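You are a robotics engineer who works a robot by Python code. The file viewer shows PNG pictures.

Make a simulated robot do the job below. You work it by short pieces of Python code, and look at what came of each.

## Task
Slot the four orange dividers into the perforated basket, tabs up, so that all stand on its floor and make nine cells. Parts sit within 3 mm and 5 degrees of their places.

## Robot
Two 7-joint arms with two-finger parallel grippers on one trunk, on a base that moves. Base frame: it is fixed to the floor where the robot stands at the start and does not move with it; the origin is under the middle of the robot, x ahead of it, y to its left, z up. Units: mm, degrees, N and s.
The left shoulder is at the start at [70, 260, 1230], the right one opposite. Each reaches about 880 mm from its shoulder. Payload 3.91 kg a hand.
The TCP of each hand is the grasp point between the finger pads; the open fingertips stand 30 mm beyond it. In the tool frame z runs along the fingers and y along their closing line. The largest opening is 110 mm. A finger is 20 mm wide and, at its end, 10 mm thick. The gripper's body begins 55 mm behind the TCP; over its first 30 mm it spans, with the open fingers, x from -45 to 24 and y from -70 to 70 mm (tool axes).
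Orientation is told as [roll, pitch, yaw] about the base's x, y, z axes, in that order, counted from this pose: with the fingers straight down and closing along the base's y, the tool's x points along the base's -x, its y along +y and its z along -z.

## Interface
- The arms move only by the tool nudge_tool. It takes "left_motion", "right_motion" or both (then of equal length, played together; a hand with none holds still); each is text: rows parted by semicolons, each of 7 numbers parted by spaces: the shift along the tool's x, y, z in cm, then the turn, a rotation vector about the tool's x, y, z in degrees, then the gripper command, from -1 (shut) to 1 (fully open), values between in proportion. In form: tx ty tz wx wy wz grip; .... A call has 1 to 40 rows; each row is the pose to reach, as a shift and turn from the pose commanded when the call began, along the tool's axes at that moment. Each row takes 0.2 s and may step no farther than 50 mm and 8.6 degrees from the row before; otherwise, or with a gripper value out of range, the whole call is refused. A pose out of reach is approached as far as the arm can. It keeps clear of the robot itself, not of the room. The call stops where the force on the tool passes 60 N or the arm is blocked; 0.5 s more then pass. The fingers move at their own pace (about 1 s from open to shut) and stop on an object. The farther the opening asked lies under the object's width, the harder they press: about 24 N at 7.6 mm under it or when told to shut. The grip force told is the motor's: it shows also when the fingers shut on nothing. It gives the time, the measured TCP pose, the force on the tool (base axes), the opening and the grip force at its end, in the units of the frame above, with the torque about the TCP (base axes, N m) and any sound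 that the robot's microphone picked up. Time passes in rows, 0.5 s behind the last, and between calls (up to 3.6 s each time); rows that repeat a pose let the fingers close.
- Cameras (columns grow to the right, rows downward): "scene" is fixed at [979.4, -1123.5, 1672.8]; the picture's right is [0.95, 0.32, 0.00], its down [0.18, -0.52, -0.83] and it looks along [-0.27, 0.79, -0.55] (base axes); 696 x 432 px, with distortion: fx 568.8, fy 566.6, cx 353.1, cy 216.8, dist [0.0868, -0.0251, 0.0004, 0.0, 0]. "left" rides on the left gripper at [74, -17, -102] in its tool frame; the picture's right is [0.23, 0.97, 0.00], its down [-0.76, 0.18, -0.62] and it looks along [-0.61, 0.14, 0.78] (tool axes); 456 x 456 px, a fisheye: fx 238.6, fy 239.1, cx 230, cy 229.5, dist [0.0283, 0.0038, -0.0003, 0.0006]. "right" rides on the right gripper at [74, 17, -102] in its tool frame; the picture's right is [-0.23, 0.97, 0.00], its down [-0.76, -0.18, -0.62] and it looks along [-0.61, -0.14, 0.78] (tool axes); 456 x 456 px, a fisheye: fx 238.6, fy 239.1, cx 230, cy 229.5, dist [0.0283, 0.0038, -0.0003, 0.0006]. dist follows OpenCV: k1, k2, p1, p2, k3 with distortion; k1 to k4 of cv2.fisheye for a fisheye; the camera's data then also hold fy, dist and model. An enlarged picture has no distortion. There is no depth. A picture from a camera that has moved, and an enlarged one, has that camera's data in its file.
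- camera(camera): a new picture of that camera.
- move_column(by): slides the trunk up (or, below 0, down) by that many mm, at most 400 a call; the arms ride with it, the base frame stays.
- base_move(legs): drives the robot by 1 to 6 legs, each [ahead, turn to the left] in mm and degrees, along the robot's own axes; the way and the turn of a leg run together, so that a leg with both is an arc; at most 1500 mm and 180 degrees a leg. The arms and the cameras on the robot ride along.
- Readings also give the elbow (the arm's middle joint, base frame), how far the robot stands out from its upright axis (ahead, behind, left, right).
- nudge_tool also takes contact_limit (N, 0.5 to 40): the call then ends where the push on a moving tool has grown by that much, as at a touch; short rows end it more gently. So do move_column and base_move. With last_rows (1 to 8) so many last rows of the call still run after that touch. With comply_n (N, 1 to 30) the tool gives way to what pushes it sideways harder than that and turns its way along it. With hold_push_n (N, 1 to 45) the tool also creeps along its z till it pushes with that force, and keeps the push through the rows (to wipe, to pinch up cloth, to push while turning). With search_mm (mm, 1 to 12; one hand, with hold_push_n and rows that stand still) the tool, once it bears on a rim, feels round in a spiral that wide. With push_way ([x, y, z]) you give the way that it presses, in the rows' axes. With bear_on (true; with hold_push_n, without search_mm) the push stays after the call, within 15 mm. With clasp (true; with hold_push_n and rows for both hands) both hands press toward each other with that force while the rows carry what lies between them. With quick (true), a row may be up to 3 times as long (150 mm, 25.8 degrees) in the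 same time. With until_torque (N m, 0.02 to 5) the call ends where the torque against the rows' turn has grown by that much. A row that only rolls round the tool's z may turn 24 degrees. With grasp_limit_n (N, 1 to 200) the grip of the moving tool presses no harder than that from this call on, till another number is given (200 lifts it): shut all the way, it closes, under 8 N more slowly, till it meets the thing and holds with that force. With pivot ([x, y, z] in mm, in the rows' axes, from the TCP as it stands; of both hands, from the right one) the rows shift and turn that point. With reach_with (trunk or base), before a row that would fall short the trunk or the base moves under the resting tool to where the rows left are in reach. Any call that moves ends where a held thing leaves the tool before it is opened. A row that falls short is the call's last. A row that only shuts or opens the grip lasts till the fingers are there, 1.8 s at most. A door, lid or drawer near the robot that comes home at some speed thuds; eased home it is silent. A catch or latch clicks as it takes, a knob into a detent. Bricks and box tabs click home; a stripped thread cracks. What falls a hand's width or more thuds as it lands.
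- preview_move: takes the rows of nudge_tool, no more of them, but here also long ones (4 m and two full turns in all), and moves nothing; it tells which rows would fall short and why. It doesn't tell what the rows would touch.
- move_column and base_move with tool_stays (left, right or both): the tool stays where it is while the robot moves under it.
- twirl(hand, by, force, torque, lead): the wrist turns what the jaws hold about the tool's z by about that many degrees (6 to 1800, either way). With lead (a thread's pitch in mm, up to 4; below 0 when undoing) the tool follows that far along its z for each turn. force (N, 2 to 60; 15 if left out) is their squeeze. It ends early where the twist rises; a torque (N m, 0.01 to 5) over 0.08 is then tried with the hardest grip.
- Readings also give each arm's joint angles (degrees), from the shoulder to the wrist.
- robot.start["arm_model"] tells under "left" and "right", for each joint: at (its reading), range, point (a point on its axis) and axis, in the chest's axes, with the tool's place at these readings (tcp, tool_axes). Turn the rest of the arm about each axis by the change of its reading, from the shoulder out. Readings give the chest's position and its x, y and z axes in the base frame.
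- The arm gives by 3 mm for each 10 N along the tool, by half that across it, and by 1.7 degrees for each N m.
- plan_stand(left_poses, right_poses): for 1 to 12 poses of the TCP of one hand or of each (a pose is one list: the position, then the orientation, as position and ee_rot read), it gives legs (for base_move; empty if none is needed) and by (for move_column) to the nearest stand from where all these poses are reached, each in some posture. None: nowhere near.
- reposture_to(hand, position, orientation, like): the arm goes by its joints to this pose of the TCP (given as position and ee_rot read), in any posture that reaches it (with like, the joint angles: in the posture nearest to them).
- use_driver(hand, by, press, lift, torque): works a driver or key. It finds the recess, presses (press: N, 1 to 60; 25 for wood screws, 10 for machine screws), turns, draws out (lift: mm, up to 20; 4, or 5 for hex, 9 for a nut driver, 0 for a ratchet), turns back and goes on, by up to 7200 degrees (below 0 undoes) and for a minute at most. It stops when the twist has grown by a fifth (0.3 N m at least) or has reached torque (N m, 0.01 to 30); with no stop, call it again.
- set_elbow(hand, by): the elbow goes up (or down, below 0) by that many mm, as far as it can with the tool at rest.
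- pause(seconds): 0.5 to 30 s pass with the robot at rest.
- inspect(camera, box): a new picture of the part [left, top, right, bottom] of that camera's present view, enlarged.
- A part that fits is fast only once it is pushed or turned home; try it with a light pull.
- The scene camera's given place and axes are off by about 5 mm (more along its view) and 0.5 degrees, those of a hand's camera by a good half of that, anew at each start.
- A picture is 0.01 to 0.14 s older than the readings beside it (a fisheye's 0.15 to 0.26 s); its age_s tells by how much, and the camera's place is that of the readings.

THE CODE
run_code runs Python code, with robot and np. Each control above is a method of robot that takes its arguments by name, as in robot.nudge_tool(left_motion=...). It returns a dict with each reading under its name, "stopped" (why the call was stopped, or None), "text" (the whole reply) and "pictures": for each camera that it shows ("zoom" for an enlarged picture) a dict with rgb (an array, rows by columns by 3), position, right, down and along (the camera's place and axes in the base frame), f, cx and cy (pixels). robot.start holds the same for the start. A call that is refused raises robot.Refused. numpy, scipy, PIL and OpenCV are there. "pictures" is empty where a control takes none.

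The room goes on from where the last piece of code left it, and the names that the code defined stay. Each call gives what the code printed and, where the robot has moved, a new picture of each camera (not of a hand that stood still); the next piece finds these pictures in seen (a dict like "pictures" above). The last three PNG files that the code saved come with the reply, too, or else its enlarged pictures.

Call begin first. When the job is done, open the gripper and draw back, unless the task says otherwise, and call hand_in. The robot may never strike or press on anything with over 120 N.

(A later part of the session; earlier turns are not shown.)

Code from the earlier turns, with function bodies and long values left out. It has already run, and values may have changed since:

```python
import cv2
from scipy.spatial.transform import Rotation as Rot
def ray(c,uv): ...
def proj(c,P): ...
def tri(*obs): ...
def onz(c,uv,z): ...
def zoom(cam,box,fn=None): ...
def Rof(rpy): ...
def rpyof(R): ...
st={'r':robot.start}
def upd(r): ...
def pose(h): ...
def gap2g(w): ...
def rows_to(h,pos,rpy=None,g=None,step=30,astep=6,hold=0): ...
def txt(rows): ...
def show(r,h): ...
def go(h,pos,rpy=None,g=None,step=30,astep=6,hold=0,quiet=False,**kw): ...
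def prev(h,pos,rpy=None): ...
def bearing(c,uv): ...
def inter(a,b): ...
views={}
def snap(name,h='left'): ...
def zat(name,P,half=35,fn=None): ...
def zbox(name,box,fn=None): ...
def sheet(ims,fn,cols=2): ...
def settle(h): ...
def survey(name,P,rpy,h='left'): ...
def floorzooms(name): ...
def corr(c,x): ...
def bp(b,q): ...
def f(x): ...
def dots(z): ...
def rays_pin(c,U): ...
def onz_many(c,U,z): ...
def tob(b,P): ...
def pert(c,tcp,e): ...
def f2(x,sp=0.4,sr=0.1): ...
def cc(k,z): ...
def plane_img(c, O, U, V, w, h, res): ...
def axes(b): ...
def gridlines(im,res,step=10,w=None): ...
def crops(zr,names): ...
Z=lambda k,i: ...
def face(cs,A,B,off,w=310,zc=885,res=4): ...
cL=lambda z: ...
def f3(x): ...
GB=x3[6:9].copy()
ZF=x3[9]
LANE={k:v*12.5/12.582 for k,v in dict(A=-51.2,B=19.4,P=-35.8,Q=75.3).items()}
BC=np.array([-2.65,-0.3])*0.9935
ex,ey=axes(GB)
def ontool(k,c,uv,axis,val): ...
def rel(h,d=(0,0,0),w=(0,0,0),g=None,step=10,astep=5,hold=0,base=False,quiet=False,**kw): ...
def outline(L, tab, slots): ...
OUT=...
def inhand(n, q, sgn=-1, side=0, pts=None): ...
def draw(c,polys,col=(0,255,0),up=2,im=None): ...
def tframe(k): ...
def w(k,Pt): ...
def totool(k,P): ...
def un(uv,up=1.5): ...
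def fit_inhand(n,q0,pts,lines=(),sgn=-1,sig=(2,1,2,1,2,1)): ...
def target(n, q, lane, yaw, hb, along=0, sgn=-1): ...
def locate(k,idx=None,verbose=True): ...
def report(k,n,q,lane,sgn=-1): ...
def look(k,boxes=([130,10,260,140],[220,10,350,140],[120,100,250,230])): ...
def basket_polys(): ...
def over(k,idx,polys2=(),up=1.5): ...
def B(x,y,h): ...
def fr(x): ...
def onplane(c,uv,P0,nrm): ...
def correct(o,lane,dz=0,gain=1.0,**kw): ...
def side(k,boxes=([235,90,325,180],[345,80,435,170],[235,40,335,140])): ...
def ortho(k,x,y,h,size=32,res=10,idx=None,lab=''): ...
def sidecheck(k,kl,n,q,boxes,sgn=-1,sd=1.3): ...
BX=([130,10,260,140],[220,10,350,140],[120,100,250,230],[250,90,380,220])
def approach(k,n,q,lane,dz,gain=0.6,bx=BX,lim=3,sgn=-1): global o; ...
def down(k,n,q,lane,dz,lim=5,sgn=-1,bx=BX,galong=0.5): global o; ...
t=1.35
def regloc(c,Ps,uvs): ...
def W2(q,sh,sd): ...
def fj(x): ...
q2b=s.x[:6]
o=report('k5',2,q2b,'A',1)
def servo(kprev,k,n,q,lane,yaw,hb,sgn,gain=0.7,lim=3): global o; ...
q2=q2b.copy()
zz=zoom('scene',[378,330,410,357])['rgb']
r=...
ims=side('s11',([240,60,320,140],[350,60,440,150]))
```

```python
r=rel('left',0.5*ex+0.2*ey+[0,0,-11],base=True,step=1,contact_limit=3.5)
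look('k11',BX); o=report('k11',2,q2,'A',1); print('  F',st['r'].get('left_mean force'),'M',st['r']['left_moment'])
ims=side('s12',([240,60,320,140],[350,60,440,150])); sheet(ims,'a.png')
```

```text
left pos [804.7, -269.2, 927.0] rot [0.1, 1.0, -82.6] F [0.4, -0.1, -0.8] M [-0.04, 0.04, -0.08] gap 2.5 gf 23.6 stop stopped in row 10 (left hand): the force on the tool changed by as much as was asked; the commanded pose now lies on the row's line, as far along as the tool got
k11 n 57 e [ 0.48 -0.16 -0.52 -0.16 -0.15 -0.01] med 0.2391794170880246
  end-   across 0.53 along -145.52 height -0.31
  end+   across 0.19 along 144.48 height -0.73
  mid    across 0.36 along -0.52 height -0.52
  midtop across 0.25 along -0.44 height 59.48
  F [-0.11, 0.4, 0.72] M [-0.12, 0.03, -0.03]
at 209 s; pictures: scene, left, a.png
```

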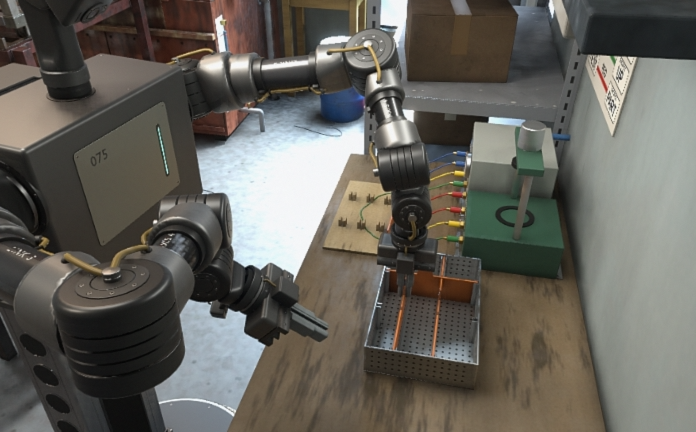

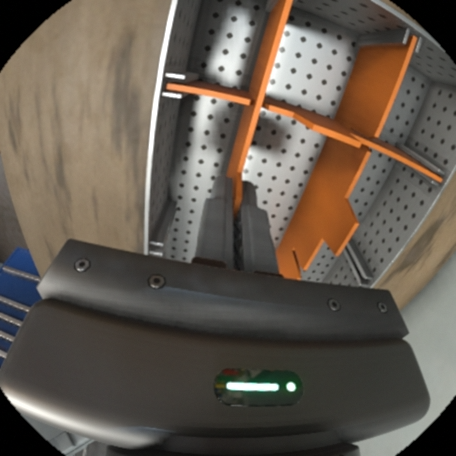

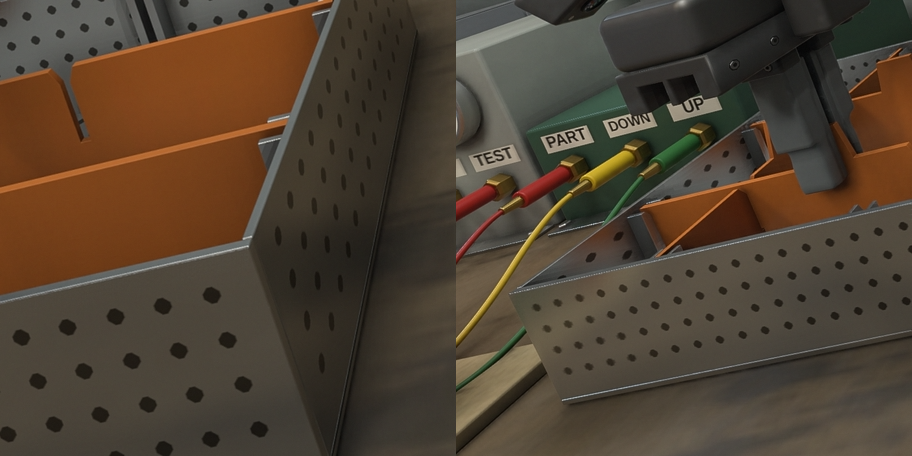

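```python
r=rel('left',g=gap2g(20),hold=2)
r=rel('left',(0,0,60),base=True,step=10,contact_limit=4)
r=go('left',[790,-230,1050],[0,0,277])
r=go('left',[711,-5,1050],[0,0,275.4])
v=survey('r7',[709,-5,1000],[0,0,275.4])
zs=[zat('r7',P,35) for P in ([700.5,103,900],[710.7,-5,925],[717,-75,908])]
sheet(zs,'a.png',3)
```

```text
left pos [804.4, -269.3, 926.7] rot [0.1, 1.0, -82.6] F [0.3, 0.4, 0.3] M [0.0, -0.03, 0.02] gap 19.5 gf 0.1 stop None
left pos [804.7, -270.9, 986.9] rot [0.2, 1.0, -82.7] F [-1.2, 0.4, -0.3] M [-0.04, 0.02, 0.0] gap 19.5 gf 0.0 stop None
left pos [791.9, -229.1, 1050.3] rot [0.0, 0.3, -83.1] F [-0.9, -0.2, 0.3] M [0.01, 0.0, -0.03] gap 19.5 gf 0.0 stop None
left pos [708.6, -5.0, 1048.1] rot [0.1, 0.0, -84.1] F [0.3, -0.1, 0.3] M [0.05, -0.04, 0.01] gap 19.5 gf 0.0 stop None
left pos [711.0, -4.1, 1001.6] rot [0.0, 0.0, -84.9] F [-0.4, 0.4, 0.8] M [-0.04, -0.02, -0.01] gap 19.5 gf 0.1 stop None
r7 [518.4, 114.4, 1332.6] [123.0, 57.9, -133.2, 108.2, -71.2, 11.6, 52.2]
at 217 s; pictures: scene, left, a.png
```

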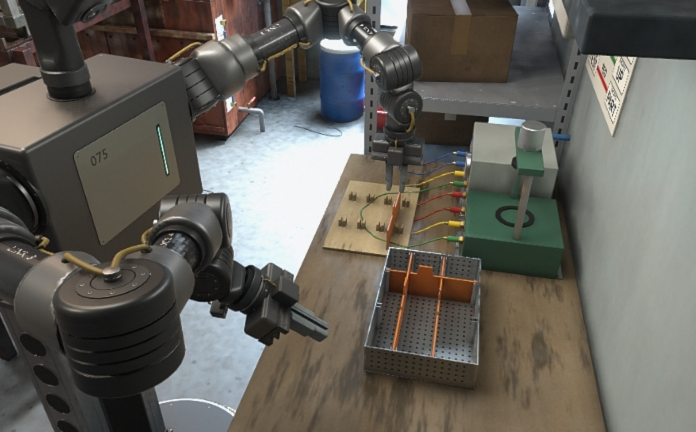

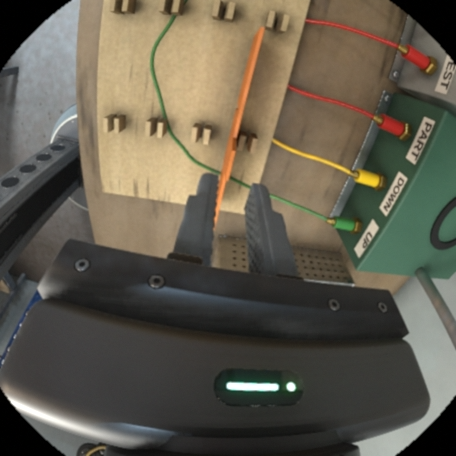

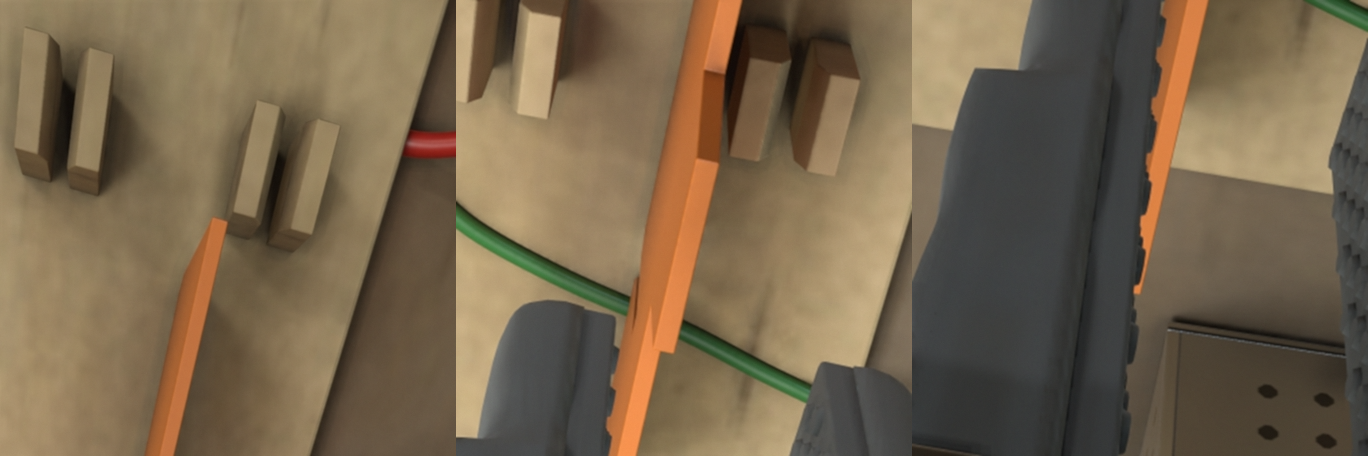

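```python
zt=909.5
a=onz(Z('r7',0),(227,221),zt); b=onz(Z('r7',2),(229,294),zt); yaw=np.degrees(np.arctan2(*(b-a)[[1,0]]))
t1=onz(Z('r7',1),(253,160),zt+23.5); t2=onz(Z('r7',1),(209,350),zt+23.5); tab=(t1+t2)/2; print(a,b,np.linalg.norm(a-b),yaw,t1,t2,tab,np.linalg.norm((tab-a)[:2]))
pT,RT=tframe('r7'); print(pT,rpyof(RT),pose('left')[0])
Rt=Rof([0,0,yaw]); pt=np.array([tab[0],tab[1],950.])-0.5*Rt[:,1]
r=rel('left',pt-pT,Rot.from_matrix(Rt@RT.T).as_rotvec(degrees=True),base=True,step=5,contact_limit=3)
settle('left'); snap('g3'); z=zbox('g3',[180,130,290,240]); z2=zbox('g3',[230,0,330,100]); sheet([z,z2],'a.png')
```

```text
[699.75 102.36 909.5 ] [718.53 -87.42 909.5 ] 190.70491959797056 -84.34820939195455 [707.69   7.84 933.  ] [710.24 -17.71 933.  ] [708.96  -4.94 933.  ] 107.689341539145
[ 710.61   -5.29 1001.01] [ -0.33   0.06 -85.26] [ 711.    -4.3 1001.7]
left pos [707.7, -5.0, 950.5] rot [-0.3, 0.2, -84.3] F [-0.4, 0.0, -0.3] M [0.02, -0.01, 0.01] gap 19.5 gf 0.1 stop None
at 221 s; pictures: scene, left, a.png
```

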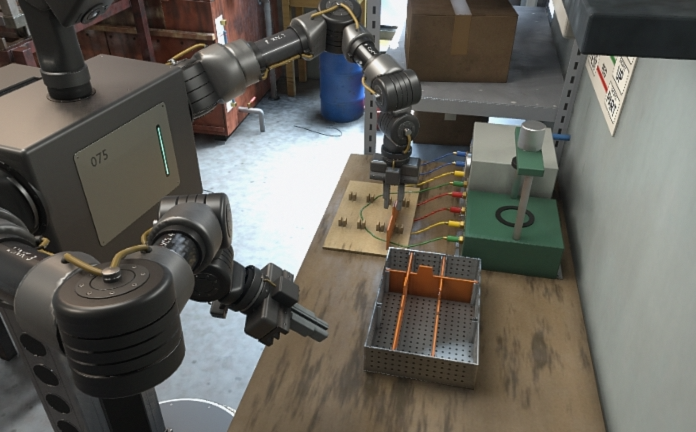

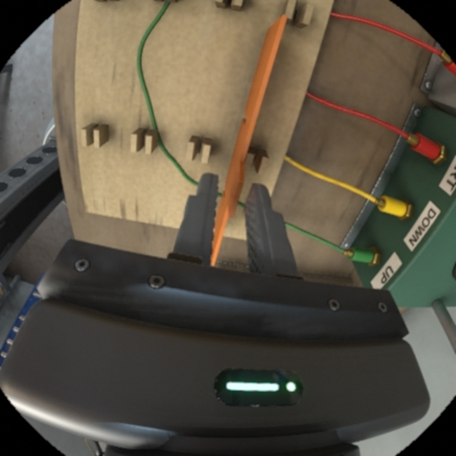

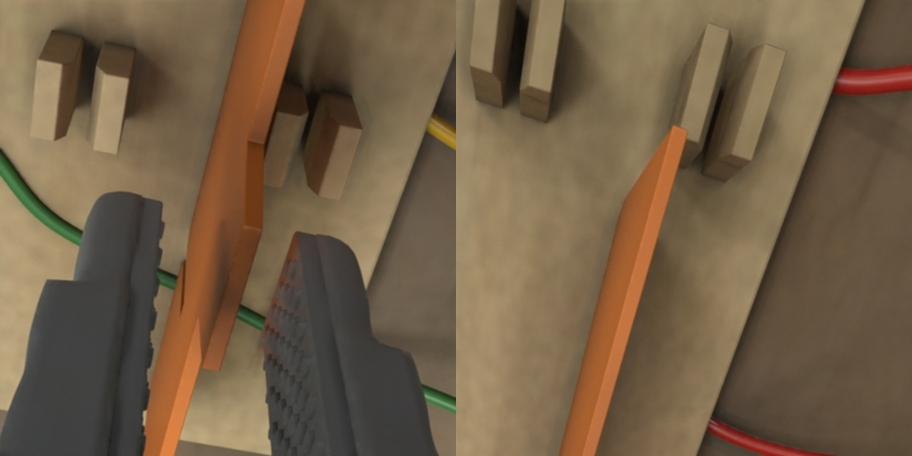

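```python
c=Z('g3',0)
Ps=[totool('g3',onz(c,uv,z))[0] for uv,z in [((253,227),933),((211,369),933),((256,141),909.5),((294,0),909.5),((168,455),909.5)]]+[totool('g3',onz(Z('g3',1),(224,128),909.5))[0]]; print(np.array(Ps))
m=(Ps[0]+Ps[1])/2
r=rel('left',(0.5*m[0],0.8*(m[1]-0.4),21.5),step=4,contact_limit=3)
r=rel('left',g=gap2g(11),hold=1)
settle('left'); snap('g3b'); z=zbox('g3b',[180,130,290,240]); z2=zbox('g3b',[230,0,330,100]); sheet([z,z2],'a.png')
```

```text
[[ 13.61   2.55  18.41]
 [-12.35   2.54  18.39]
 [ 17.15   2.94  41.92]
 [ 39.23   2.74  41.94]
 [-52.25   2.91  41.85]
 [109.25   2.96  42.  ]]
left pos [708.5, -4.4, 930.2] rot [-0.3, 0.2, -84.3] F [-0.4, 0.5, 0.3] M [0.02, 0.02, 0.0] gap 19.5 gf 0.0 stop None
left pos [708.6, -4.4, 930.0] rot [0.3, 0.2, -84.2] F [1.3, 0.2, 0.3] M [0.02, 0.02, -0.03] gap 10.8 gf 0.0 stop None
at 224 s; pictures: scene, left, a.png
```

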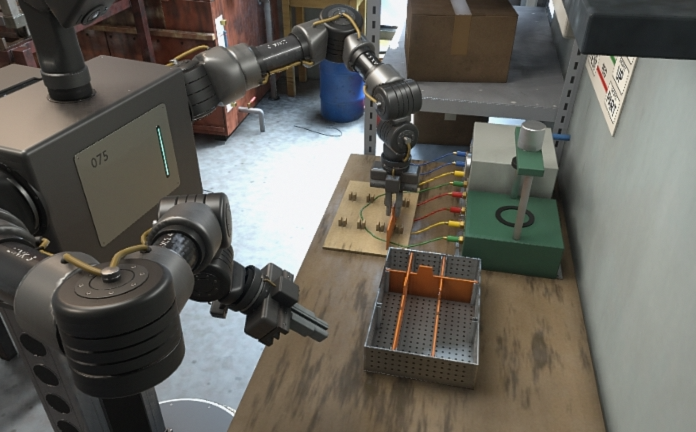

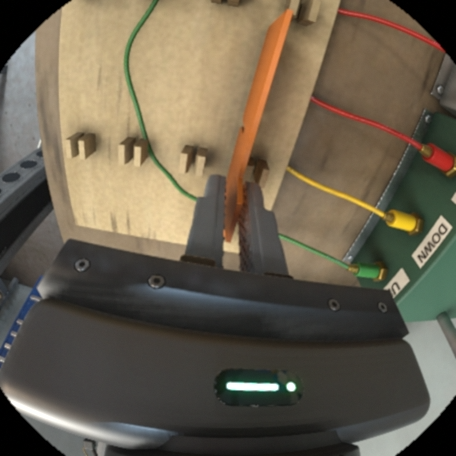

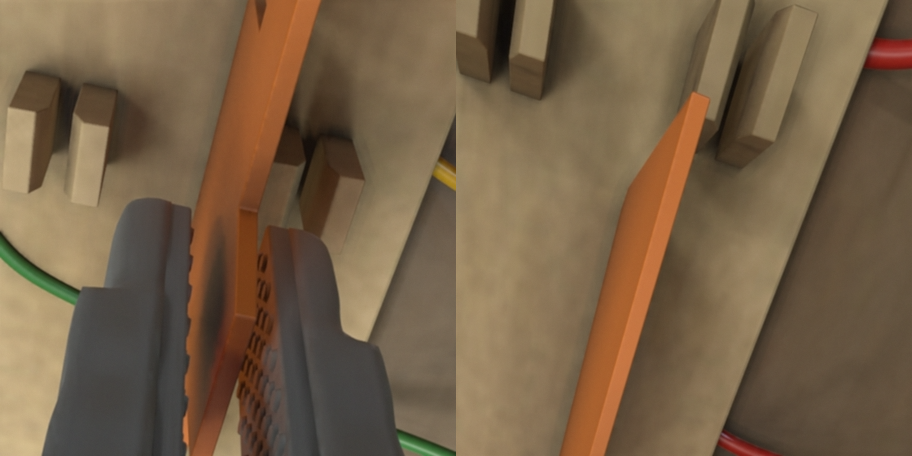

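```python
r=rel('left',(0,0.6,0),hold=1)
r=rel('left',g=-1,hold=3)
r=rel('left',(0,0,-30),step=5,contact_limit=3)
if not r['stopped']:
    r=rel('left',(0,0,-100),step=15,contact_limit=4)
settle('left'); snap('h3'); zs=[zbox('h3',b) for b in ([180,130,290,240],[230,0,330,100],[210,70,290,150])]; sheet(zs,'a.png',3)
```

```text
left pos [708.6, -4.8, 929.3] rot [0.3, 0.2, -84.2] F [0.3, -0.3, 0.2] M [-0.01, 0.01, -0.03] gap 10.8 gf 0.1 stop None
left pos [708.8, -4.6, 929.1] rot [0.3, 0.2, -84.2] F [-0.3, -0.5, -1.2] M [0.03, 0.02, 0.02] gap 2.3 gf 24.0 stop None
left pos [707.0, -5.1, 958.1] rot [0.3, 0.2, -84.2] F [0.0, 0.0, 0.4] M [0.01, -0.01, 0.03] gap 2.3 gf 24.4 stop None
left pos [709.5, -3.8, 1060.1] rot [0.3, 0.2, -84.2] F [0.2, -0.3, -0.7] M [0.02, -0.01, -0.01] gap 2.3 gf 24.0 stop None
at 232 s; pictures: scene, left, a.png
```

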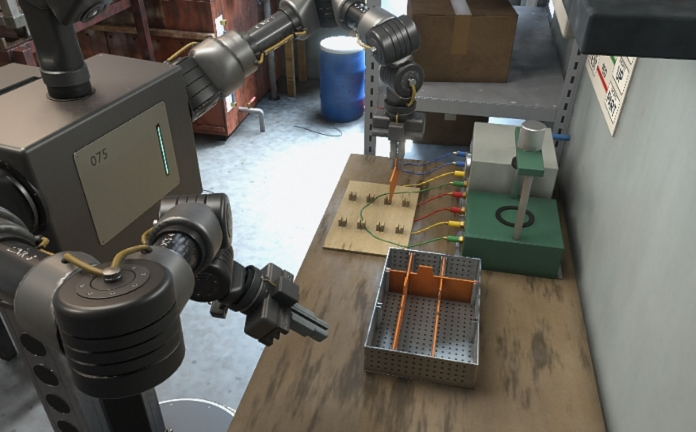

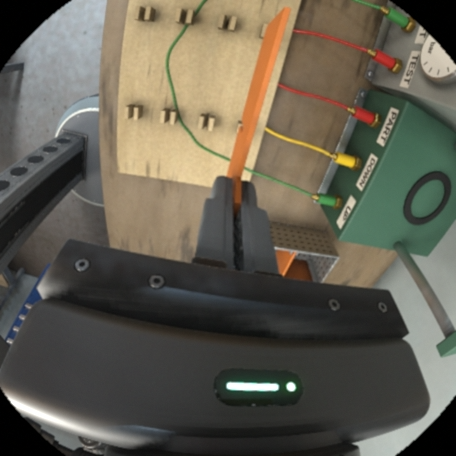

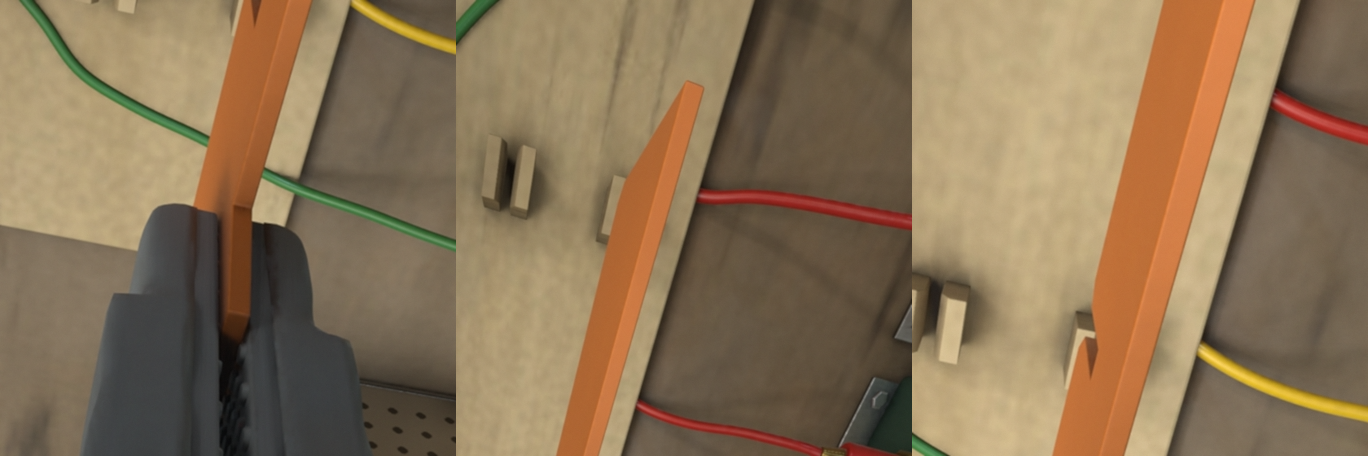

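```python
pts3=[('h3',1,(95,60),-t,(230,81)),('h3',1,(95,60),t,(247,87)),('h3',1,(95,3),-t,(168,182))]
TOP3=[(95,60),(10,60)]; BOT3=[(95,0),(10,0)]
lines3=[('h3',2,TOP3,-t,(189,455)),('h3',2,TOP3,t,(215,455)),('h3',2,BOT3,-t,(141,455)),('h3',2,BOT3,-t,(249,0)),('h3',0,TOP3,-t,(233,205)),('h3',0,TOP3,t,(251,208))]
q3=fit_inhand(3,np.array([13,0.5,78.0,-0.1,-0.1,-0.2]),pts3,lines3,sgn=1,sig=(3,1,0.05,0.3,0.05,1))
r=go('left',[780,-180,1070],[0,0,235],step=25,astep=5)
p,R=target(3,q3,'P',180,135); print(p,rpyof(R))
r=go('left',p,R,step=25,astep=5)
p,R=target(3,q3,'P',180,78)
r=go('left',p,R,step=8,contact_limit=3)
look('m1',BX); o=report('m1',3,q3,'P',1)
sheet(sidecheck('s13','m1',3,q3,([295,70,395,170],[310,80,370,140]),1,t),'b.png')
zs1=zoom('scene',[360,260,495,350],'a.png')
```

```text
q [12.33  0.14 78.    0.19 -0.1  -0.27] sd [0.06 0.11 0.05 0.1  0.05 0.07]
res [-0.05 -0.34  0.24  0.38 -0.89 -0.19 -0.13 -2.59 -0.49  1.4   0.98  1.66]
left pos [778.7, -180.7, 1068.8] rot [-0.1, -0.4, -125.1] F [-0.5, 0.0, 0.8] M [-0.03, -0.02, -0.02] gap 2.3 gf 24.6 stop None
[ 847.23 -316.82 1059.48] [   0.19    0.1  -173.18]
left pos [847.2, -315.9, 1061.0] rot [0.4, 0.3, -173.1] F [-0.3, -0.1, -0.1] M [-0.02, -0.02, 0.0] gap 2.3 gf 24.1 stop None
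left pos [848.7, -316.7, 1001.1] rot [-0.1, 0.2, -173.0] F [0.3, 0.0, -1.2] M [-0.03, -0.01, -0.01] gap 2.3 gf 23.8 stop None
m1 n 148 e [ 0.35 -0.49  0.21 -0.02  0.13  0.1 ] med 0.20913995689841042
  end-   across 0.10 along -92.23 height 77.29
  end+   across 0.66 along 97.77 height 76.93
  mid    across 0.38 along 2.77 height 77.11
  midtop across 0.12 along 2.88 height 137.11
Traceback (most recent call last):
  File "code78", line 12, in <module>
    sheet(sidecheck('s13','m1',3,q3,([295,70,395,170],[310,80,370,140]),1,t),'b.png')
          ~~~~~~~~~^^^^^^^^^^^^^^^^^^^^^^^^^^^^^^^^^^^^^^^^^^^^^^^^^^^^^^^^^
  File "code53", line 5, in sidecheck
    locate(k,[0,1])
    ~~~~~~^^^^^^^^^
  File "code40", line 13, in locate
    s=least_squares(f,v['e'],loss='soft_l1'); v['e']=s.x
  File "code40", line 12, in f
    def f(e): return np.r_[np.concatenate([(proj(pert(c,v['pose'][0],e),P)-d).ravel() for c,d,P in ob if len(d)])/0.5,e[:3]/2,e[3:]/0.3]
                           ~~~~~~~~~~~~~~^^^^^^^^^^^^^^^^^^^^^^^^^^^^^^^^^^^^^^^^^^^^^^^^^^^^^^^^^^^^^^^^^^^^^^^^
ValueError: need at least one array to concatenate
at 241 s; pictures: scene, left, 566_zoom.png, 567_zoom.png, 568_zoom.png
```

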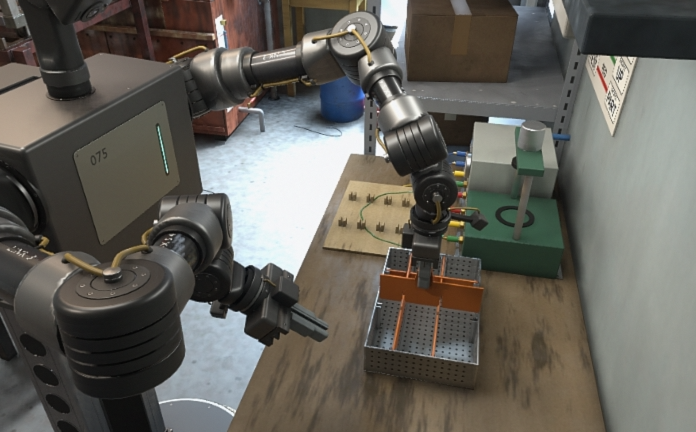

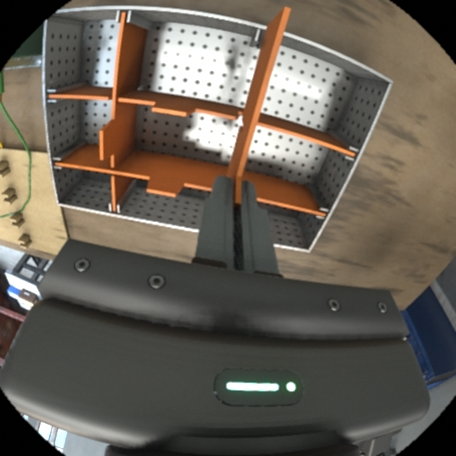

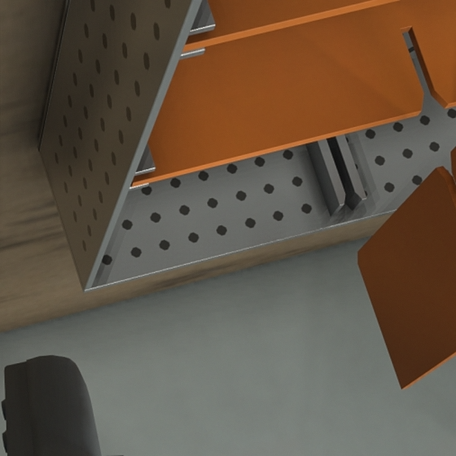

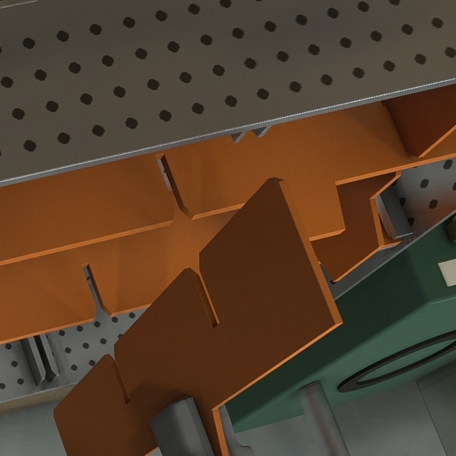

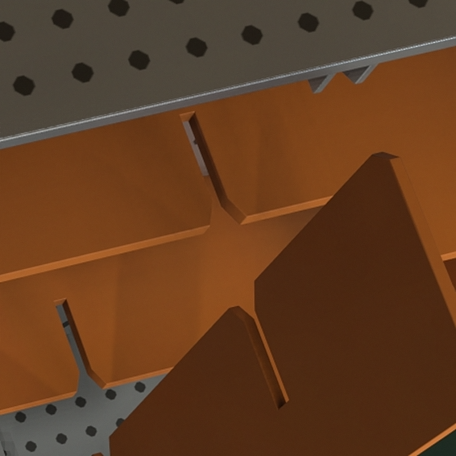

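```python
def sidecheck2(k,kl,n,q,boxes,sgn,sd):
    snap(k,'right')
    for b in boxes: zbox(k,b)
    views[k]['e']=np.zeros(6)
    return [np.ascontiguousarray(i[::-1,::-1]) for i in over(k,range(len(boxes)),[w(kl,inhand(n,q,sgn,sd))])]
r=approach('m2',3,q3,'P',-9,gain=0.7,sgn=1)
sheet(sidecheck2('s14','m2',3,q3,([295,75,385,165],[320,70,380,130]),1,t),'b.png')
zs1=zoom('scene',[360,260,495,350],'a.png')
```

```text
shift [-2.7  -0.72 -9.  ] yaw -0.1679382224747689
left pos [845.9, -317.1, 990.9] rot [0.0, 0.2, -173.0] F [0.1, -0.2, -0.9] M [0.01, -0.02, 0.01] gap 2.3 gf 23.8 stop None
m2 n 138 e [ 0.19  0.46  0.69 -0.05  0.31 -0.01] med 0.22699941793182177
  end-   across 0.29 along -94.66 height 67.63
  end+   across 0.85 along 95.34 height 67.12
  mid    across 0.57 along 0.34 height 67.37
  midtop across 0.27 along 0.50 height 127.37
  F [-0.05, 0.11, -0.36] M [0.0, -0.03, -0.01]
at 243 s; pictures: scene, left, b.png, a.png
```

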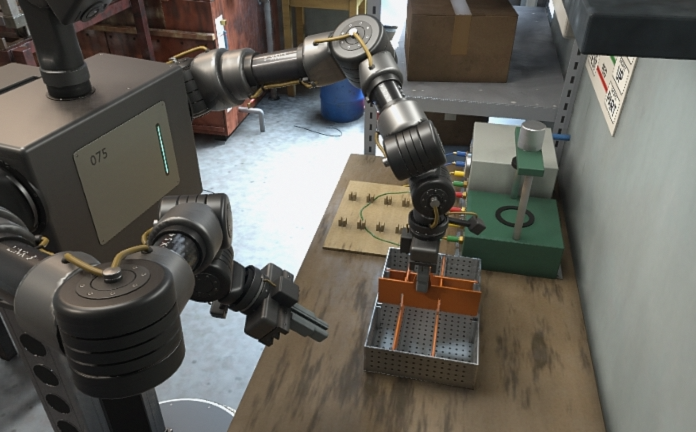

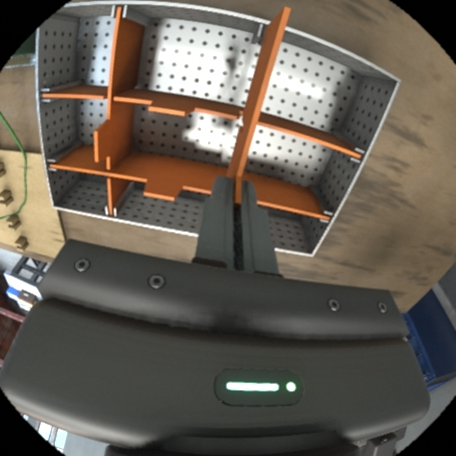

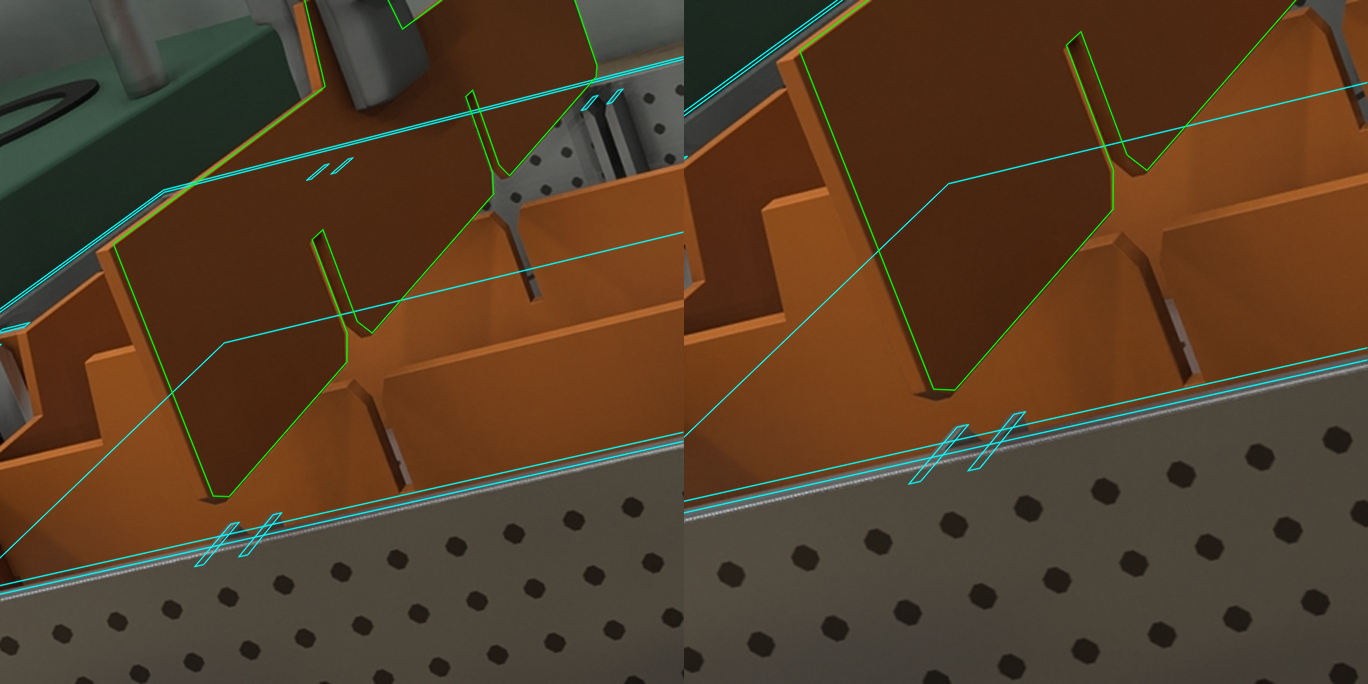

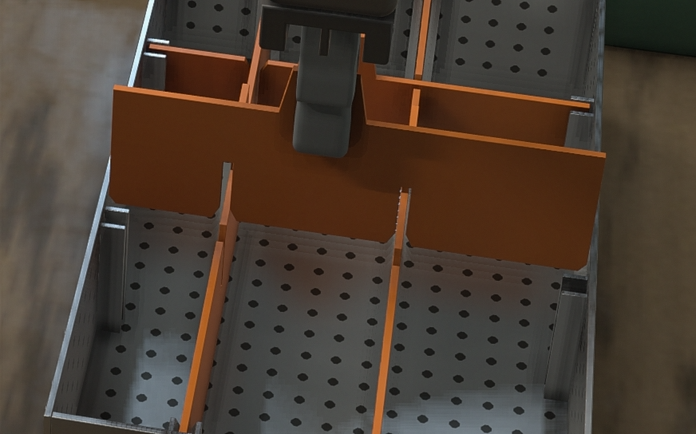

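```python
r=approach('m3',3,q3,'P',-5,gain=0.6,sgn=1)
if np.abs(o[:2,0]).max()<1.5 and abs(o[2,1])<1.5:
    r=approach('m4',3,q3,'P',-15,gain=0.5,sgn=1,lim=4)
zs1=zoom('scene',[360,260,495,350],'a.png')
```

```text
shift [-0.26 -0.61 -5.  ] yaw -0.1696696640263511
left pos [845.4, -319.3, 986.0] rot [0.0, 0.2, -173.0] F [-0.1, 0.4, -0.4] M [0.0, 0.0, 0.03] gap 2.3 gf 23.6 stop None
m3 n 140 e [ 0.29 -0.17 -0.23 -0.01  0.24  0.  ] med 0.25587083313764936
  end-   across -1.08 along -96.14 height 62.57
  end+   across -0.65 along 93.86 height 62.01
  mid    across -0.87 along -1.14 height 62.29
  midtop across -1.15 along -0.96 height 122.29
  F [-0.01, -0.07, -0.37] M [0.02, 0.01, 0.02]
shift [  1.02   1.   -15.  ] yaw -0.1291628950914143
left pos [846.7, -315.9, 972.0] rot [0.0, 0.3, -173.4] F [-0.1, 0.2, -0.1] M [0.05, 0.04, 0.04] gap 2.3 gf 24.1 stop None
m4 n 107 e [-0.04 -0.11  0.18  0.03  0.24  0.04] med 0.2834928644479362
  end-   across 0.40 along -95.01 height 48.63
  end+   across -0.45 along 94.99 height 48.02
  mid    across -0.02 along -0.01 height 48.33
  midtop across -0.36 along 0.18 height 108.33
  F [-0.04, 0.44, -0.32] M [0.01, 0.01, 0.05]
at 247 s; pictures: scene, left, a.png
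```

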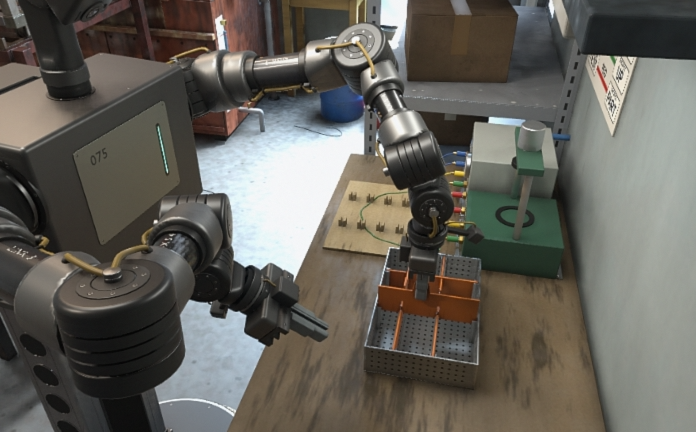

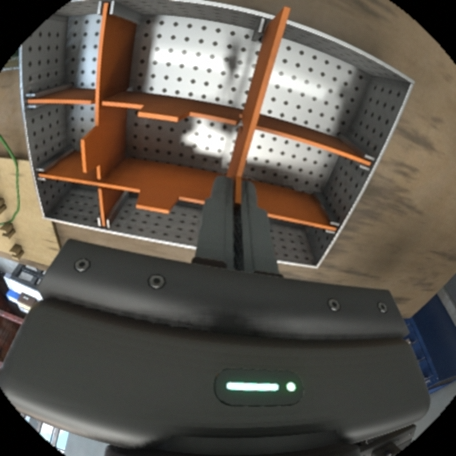

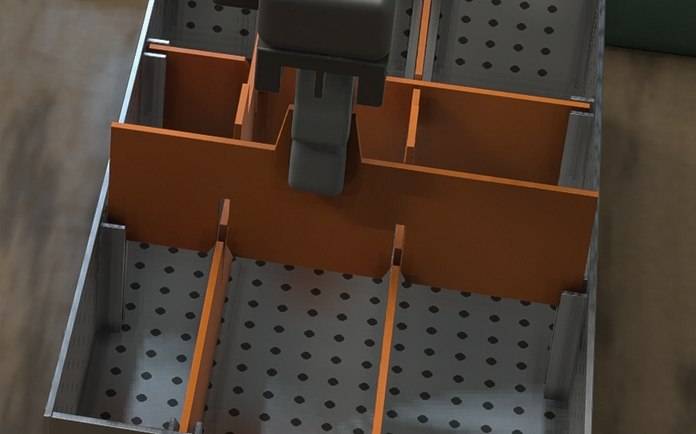

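```python
r=down('m5',3,q3,'P',-13,sgn=1)
if not r['stopped']: r=down('m6',3,q3,'P',-15,sgn=1)
if not r['stopped']: r=down('m7',3,q3,'P',-(o[2,2]-5),sgn=1)
if not r['stopped']:
    r=rel('left',[0,0,-10],base=True,step=1,contact_limit=3.5)
    look('m8',BX); o=report('m8',3,q3,'P',1); print('  F',st['r'].get('left_mean force'),'M',st['r']['left_moment'])
zs1=zoom('scene',[360,260,495,350],'a.png')
```

```text
shift [ -0.01   0.12 -13.  ]
left pos [846.1, -316.5, 959.4] rot [0.0, 0.3, -173.4] F [-1.0, -0.3, 0.1] M [0.02, -0.03, 0.03] gap 2.3 gf 24.0 stop None
m5 n 98 e [ 1.07  0.23 -0.8   0.07  0.17 -0.03] med 0.2782098065017351
  end-   across 0.46 along -95.44 height 34.95
  end+   across -0.40 along 94.56 height 34.47
  mid    across 0.03 along -0.44 height 34.71
  midtop across -0.28 along -0.29 height 94.71
  F [-0.07, -0.22, -0.42] M [-0.01, -0.02, 0.05]
shift [  0.23  -0.03 -15.  ]
left pos [848.2, -317.5, 943.3] rot [0.0, 0.3, -173.4] F [-0.8, 0.7, -0.8] M [0.04, 0.02, 0.09] gap 2.3 gf 24.1 stop None
m6 n 90 e [ 1.37 -0.18 -0.08  0.06  0.19  0.04] med 0.289926393532955
  end-   across 0.42 along -94.36 height 19.75
  end+   across -0.43 along 95.63 height 19.49
  mid    across -0.00 along 0.63 height 19.62
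  midtop across -0.40 along 0.71 height 79.62
  F [0.33, 0.55, -0.47] M [-0.01, 0.03, 0.07]
shift [ -0.33   0.1  -14.62]
left pos [845.8, -318.4, 929.8] rot [0.1, 0.3, -173.4] F [-0.3, -0.4, -0.6] M [-0.01, -0.01, 0.06] gap 2.3 gf 23.9 stop None
m7 n 93 e [ 0.51  0.33  0.62 -0.02  0.1   0.07] med 0.34054745997973157
  end-   across 0.51 along -95.37 height 5.15
  end+   across -0.37 along 94.63 height 5.00
  mid    across 0.07 along -0.37 height 5.08
  midtop across -0.24 along -0.32 height 65.07
  F [0.18, 0.21, 0.1] M [0.01, -0.02, 0.03]
left pos [845.2, -318.0, 924.4] rot [0.1, 0.3, -173.3] F [-0.9, 0.3, 0.9] M [0.03, 0.0, 0.07] gap 2.3 gf 23.7 stop stopped in row 8 (left hand): the force on the tool changed by as much as was asked; the commanded pose now lies on the row's line, as far along as the tool got
m8 n 101 e [ 1.32  0.48 -0.12 -0.1   0.1  -0.02] med 0.3263097095707508
  end-   across 0.11 along -96.01 height 0.18
  end+   across -0.43 along 93.99 height -0.03
  mid    across -0.16 along -1.01 height 0.07
  midtop across -0.61 along -0.95 height 60.07
  F [1.04, 1.44, 0.5] M [0.07, -0.01, 0.08]
at 256 s; pictures: scene, left, a.png
```

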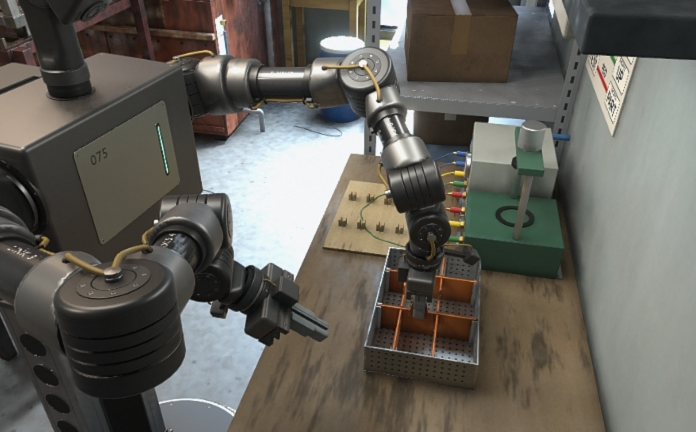

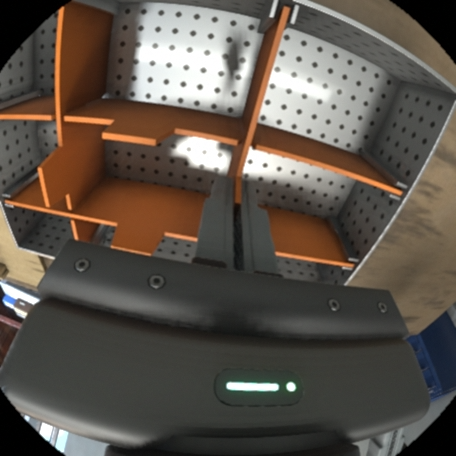

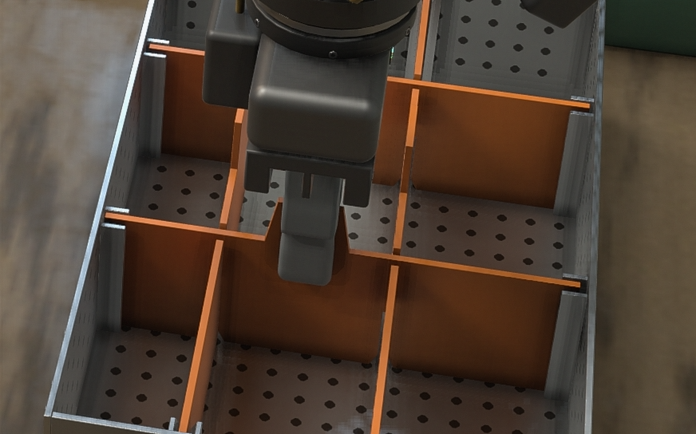

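```python
r=rel('left',g=gap2g(30),hold=2)
r=rel('left',(0,0,70),base=True,step=10,contact_limit=4)
r=go('left',[800,-285,1075],[0,0,187],g=1.0)
ends={'A-':(LANE['A'],BC[1]-145),'A+':(LANE['A'],BC[1]+145),'B-':(LANE['B'],BC[1]-145),'B+':(LANE['B'],BC[1]+145),'P-':(BC[0]-95,LANE['P']),'P+':(BC[0]+95,LANE['P']),'Q-':(BC[0]-95,LANE['Q']),'Q+':(BC[0]+95,LANE['Q'])}
look('f1',([130,10,260,140],[220,10,350,140],[150,40,330,200]))
for n,(x,y) in ends.items(): zat('f1',B(x,y,60),25)
sheet([ortho('f1',x,y,60,idx=[3+i],lab=n) for i,(n,(x,y)) in enumerate(ends.items())],'a.png',4)
zf=zoom('scene',[345,235,505,400],'b.png')
```

```text
left pos [846.8, -318.6, 923.9] rot [-0.2, 0.2, -173.2] F [-0.3, -0.1, -0.4] M [0.03, 0.03, -0.02] gap 30.5 gf 0.1 stop None
left pos [845.4, -316.2, 995.7] rot [-0.2, 0.2, -173.2] F [0.5, 0.0, -0.1] M [0.0, 0.01, -0.02] gap 30.5 gf 0.0 stop None
left pos [800.0, -286.3, 1072.7] rot [0.2, -0.2, -173.2] F [0.1, 0.7, -0.3] M [-0.02, 0.0, 0.02] gap 109.8 gf 0.0 stop None
f1 n 260 e [-1.32  0.06 -0.14 -0.03 -0.07  0.02] med 0.13388734147837766
at 263 s; pictures: scene, left, a.png, b.png
```

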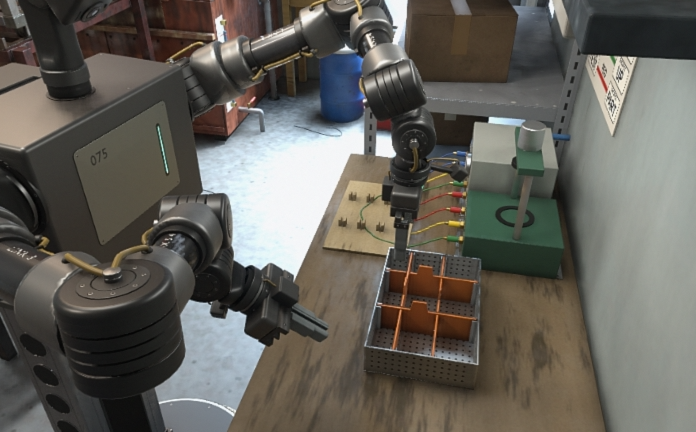

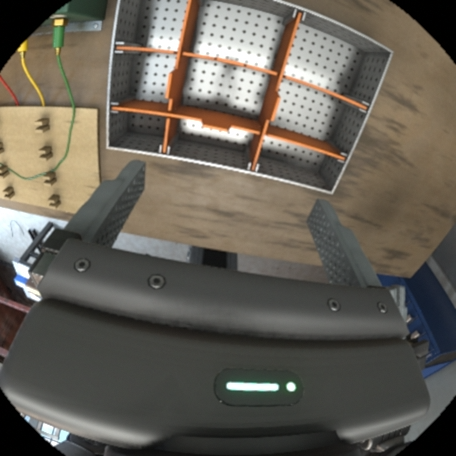

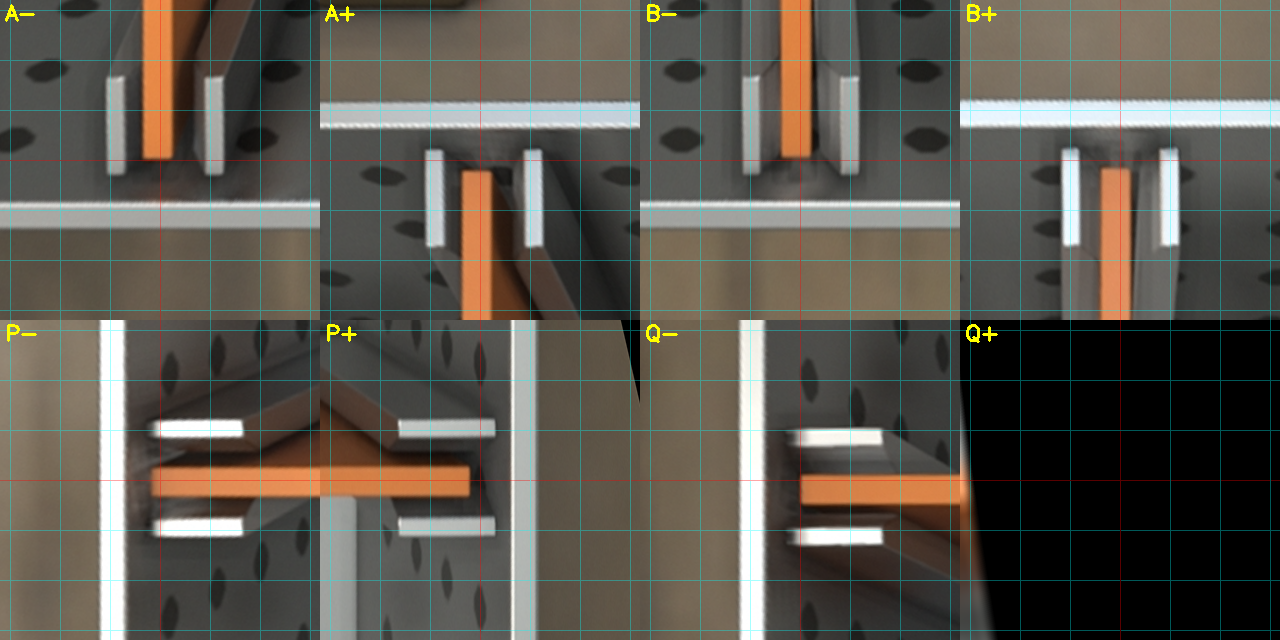

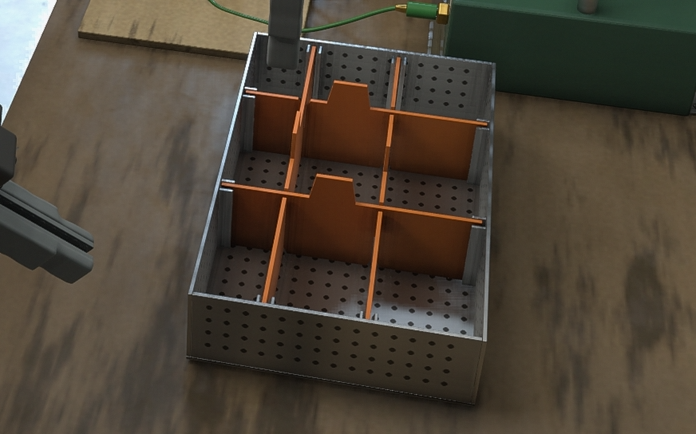

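```python
def ideal(n,lane,s,sd):
    o_=OUT[n]
    return bp(GB,np.c_[np.full(len(o_),LANE[lane]+sd),BC[1]+s*o_[:,0],ZF+o_[:,1]] if lane in 'AB' else np.c_[BC[0]+s*o_[:,0],np.full(len(o_),LANE[lane]+sd),ZF+o_[:,1]])
polys=[ideal(1,'B',-1,-t),ideal(2,'A',1,-t),ideal(4,'Q',-1,-t),ideal(3,'P',1,-t)]
snap('s15','right'); zbox('s15',[245,60,355,170]); zbox('s15',[335,50,435,150])
sheet([np.ascontiguousarray(draw(Z('s15',i),polys,up=1.5)[::-1,::-1]) for i in (0,1)],'a.png')
r=go('right',[650,-620,1090],[3,-20,-5],g=1.0,step=25,astep=5)
r=go('right',[610,-690,1110],[0,0,-15],g=1.0,step=25,astep=5)
r=go('left',[640,-250,1150],[0,0,120],step=25,astep=6)
upd(robot.pause(seconds=2))
zf=zoom('scene',[315,150,505,400],'b.png')
```

```text
right pos [650.9, -620.2, 1090.4] rot [3.4, -20.1, -5.0] F [0.0, 0.9, 0.1] M [0.02, 0.0, 0.01] gap 110.0 gf 0.0 stop None
right pos [607.3, -689.4, 1110.0] rot [-0.1, 0.1, -15.0] F [-0.5, -0.4, 0.0] M [-0.05, 0.0, 0.02] gap 110.0 gf 0.1 stop None
left pos [642.8, -248.1, 1150.0] rot [0.2, 0.0, 120.0] F [-0.4, 0.0, -0.1] M [0.01, 0.02, -0.01] gap 109.8 gf 0.1 stop None
at 271 s; pictures: scene, right, left, a.png, b.png
```

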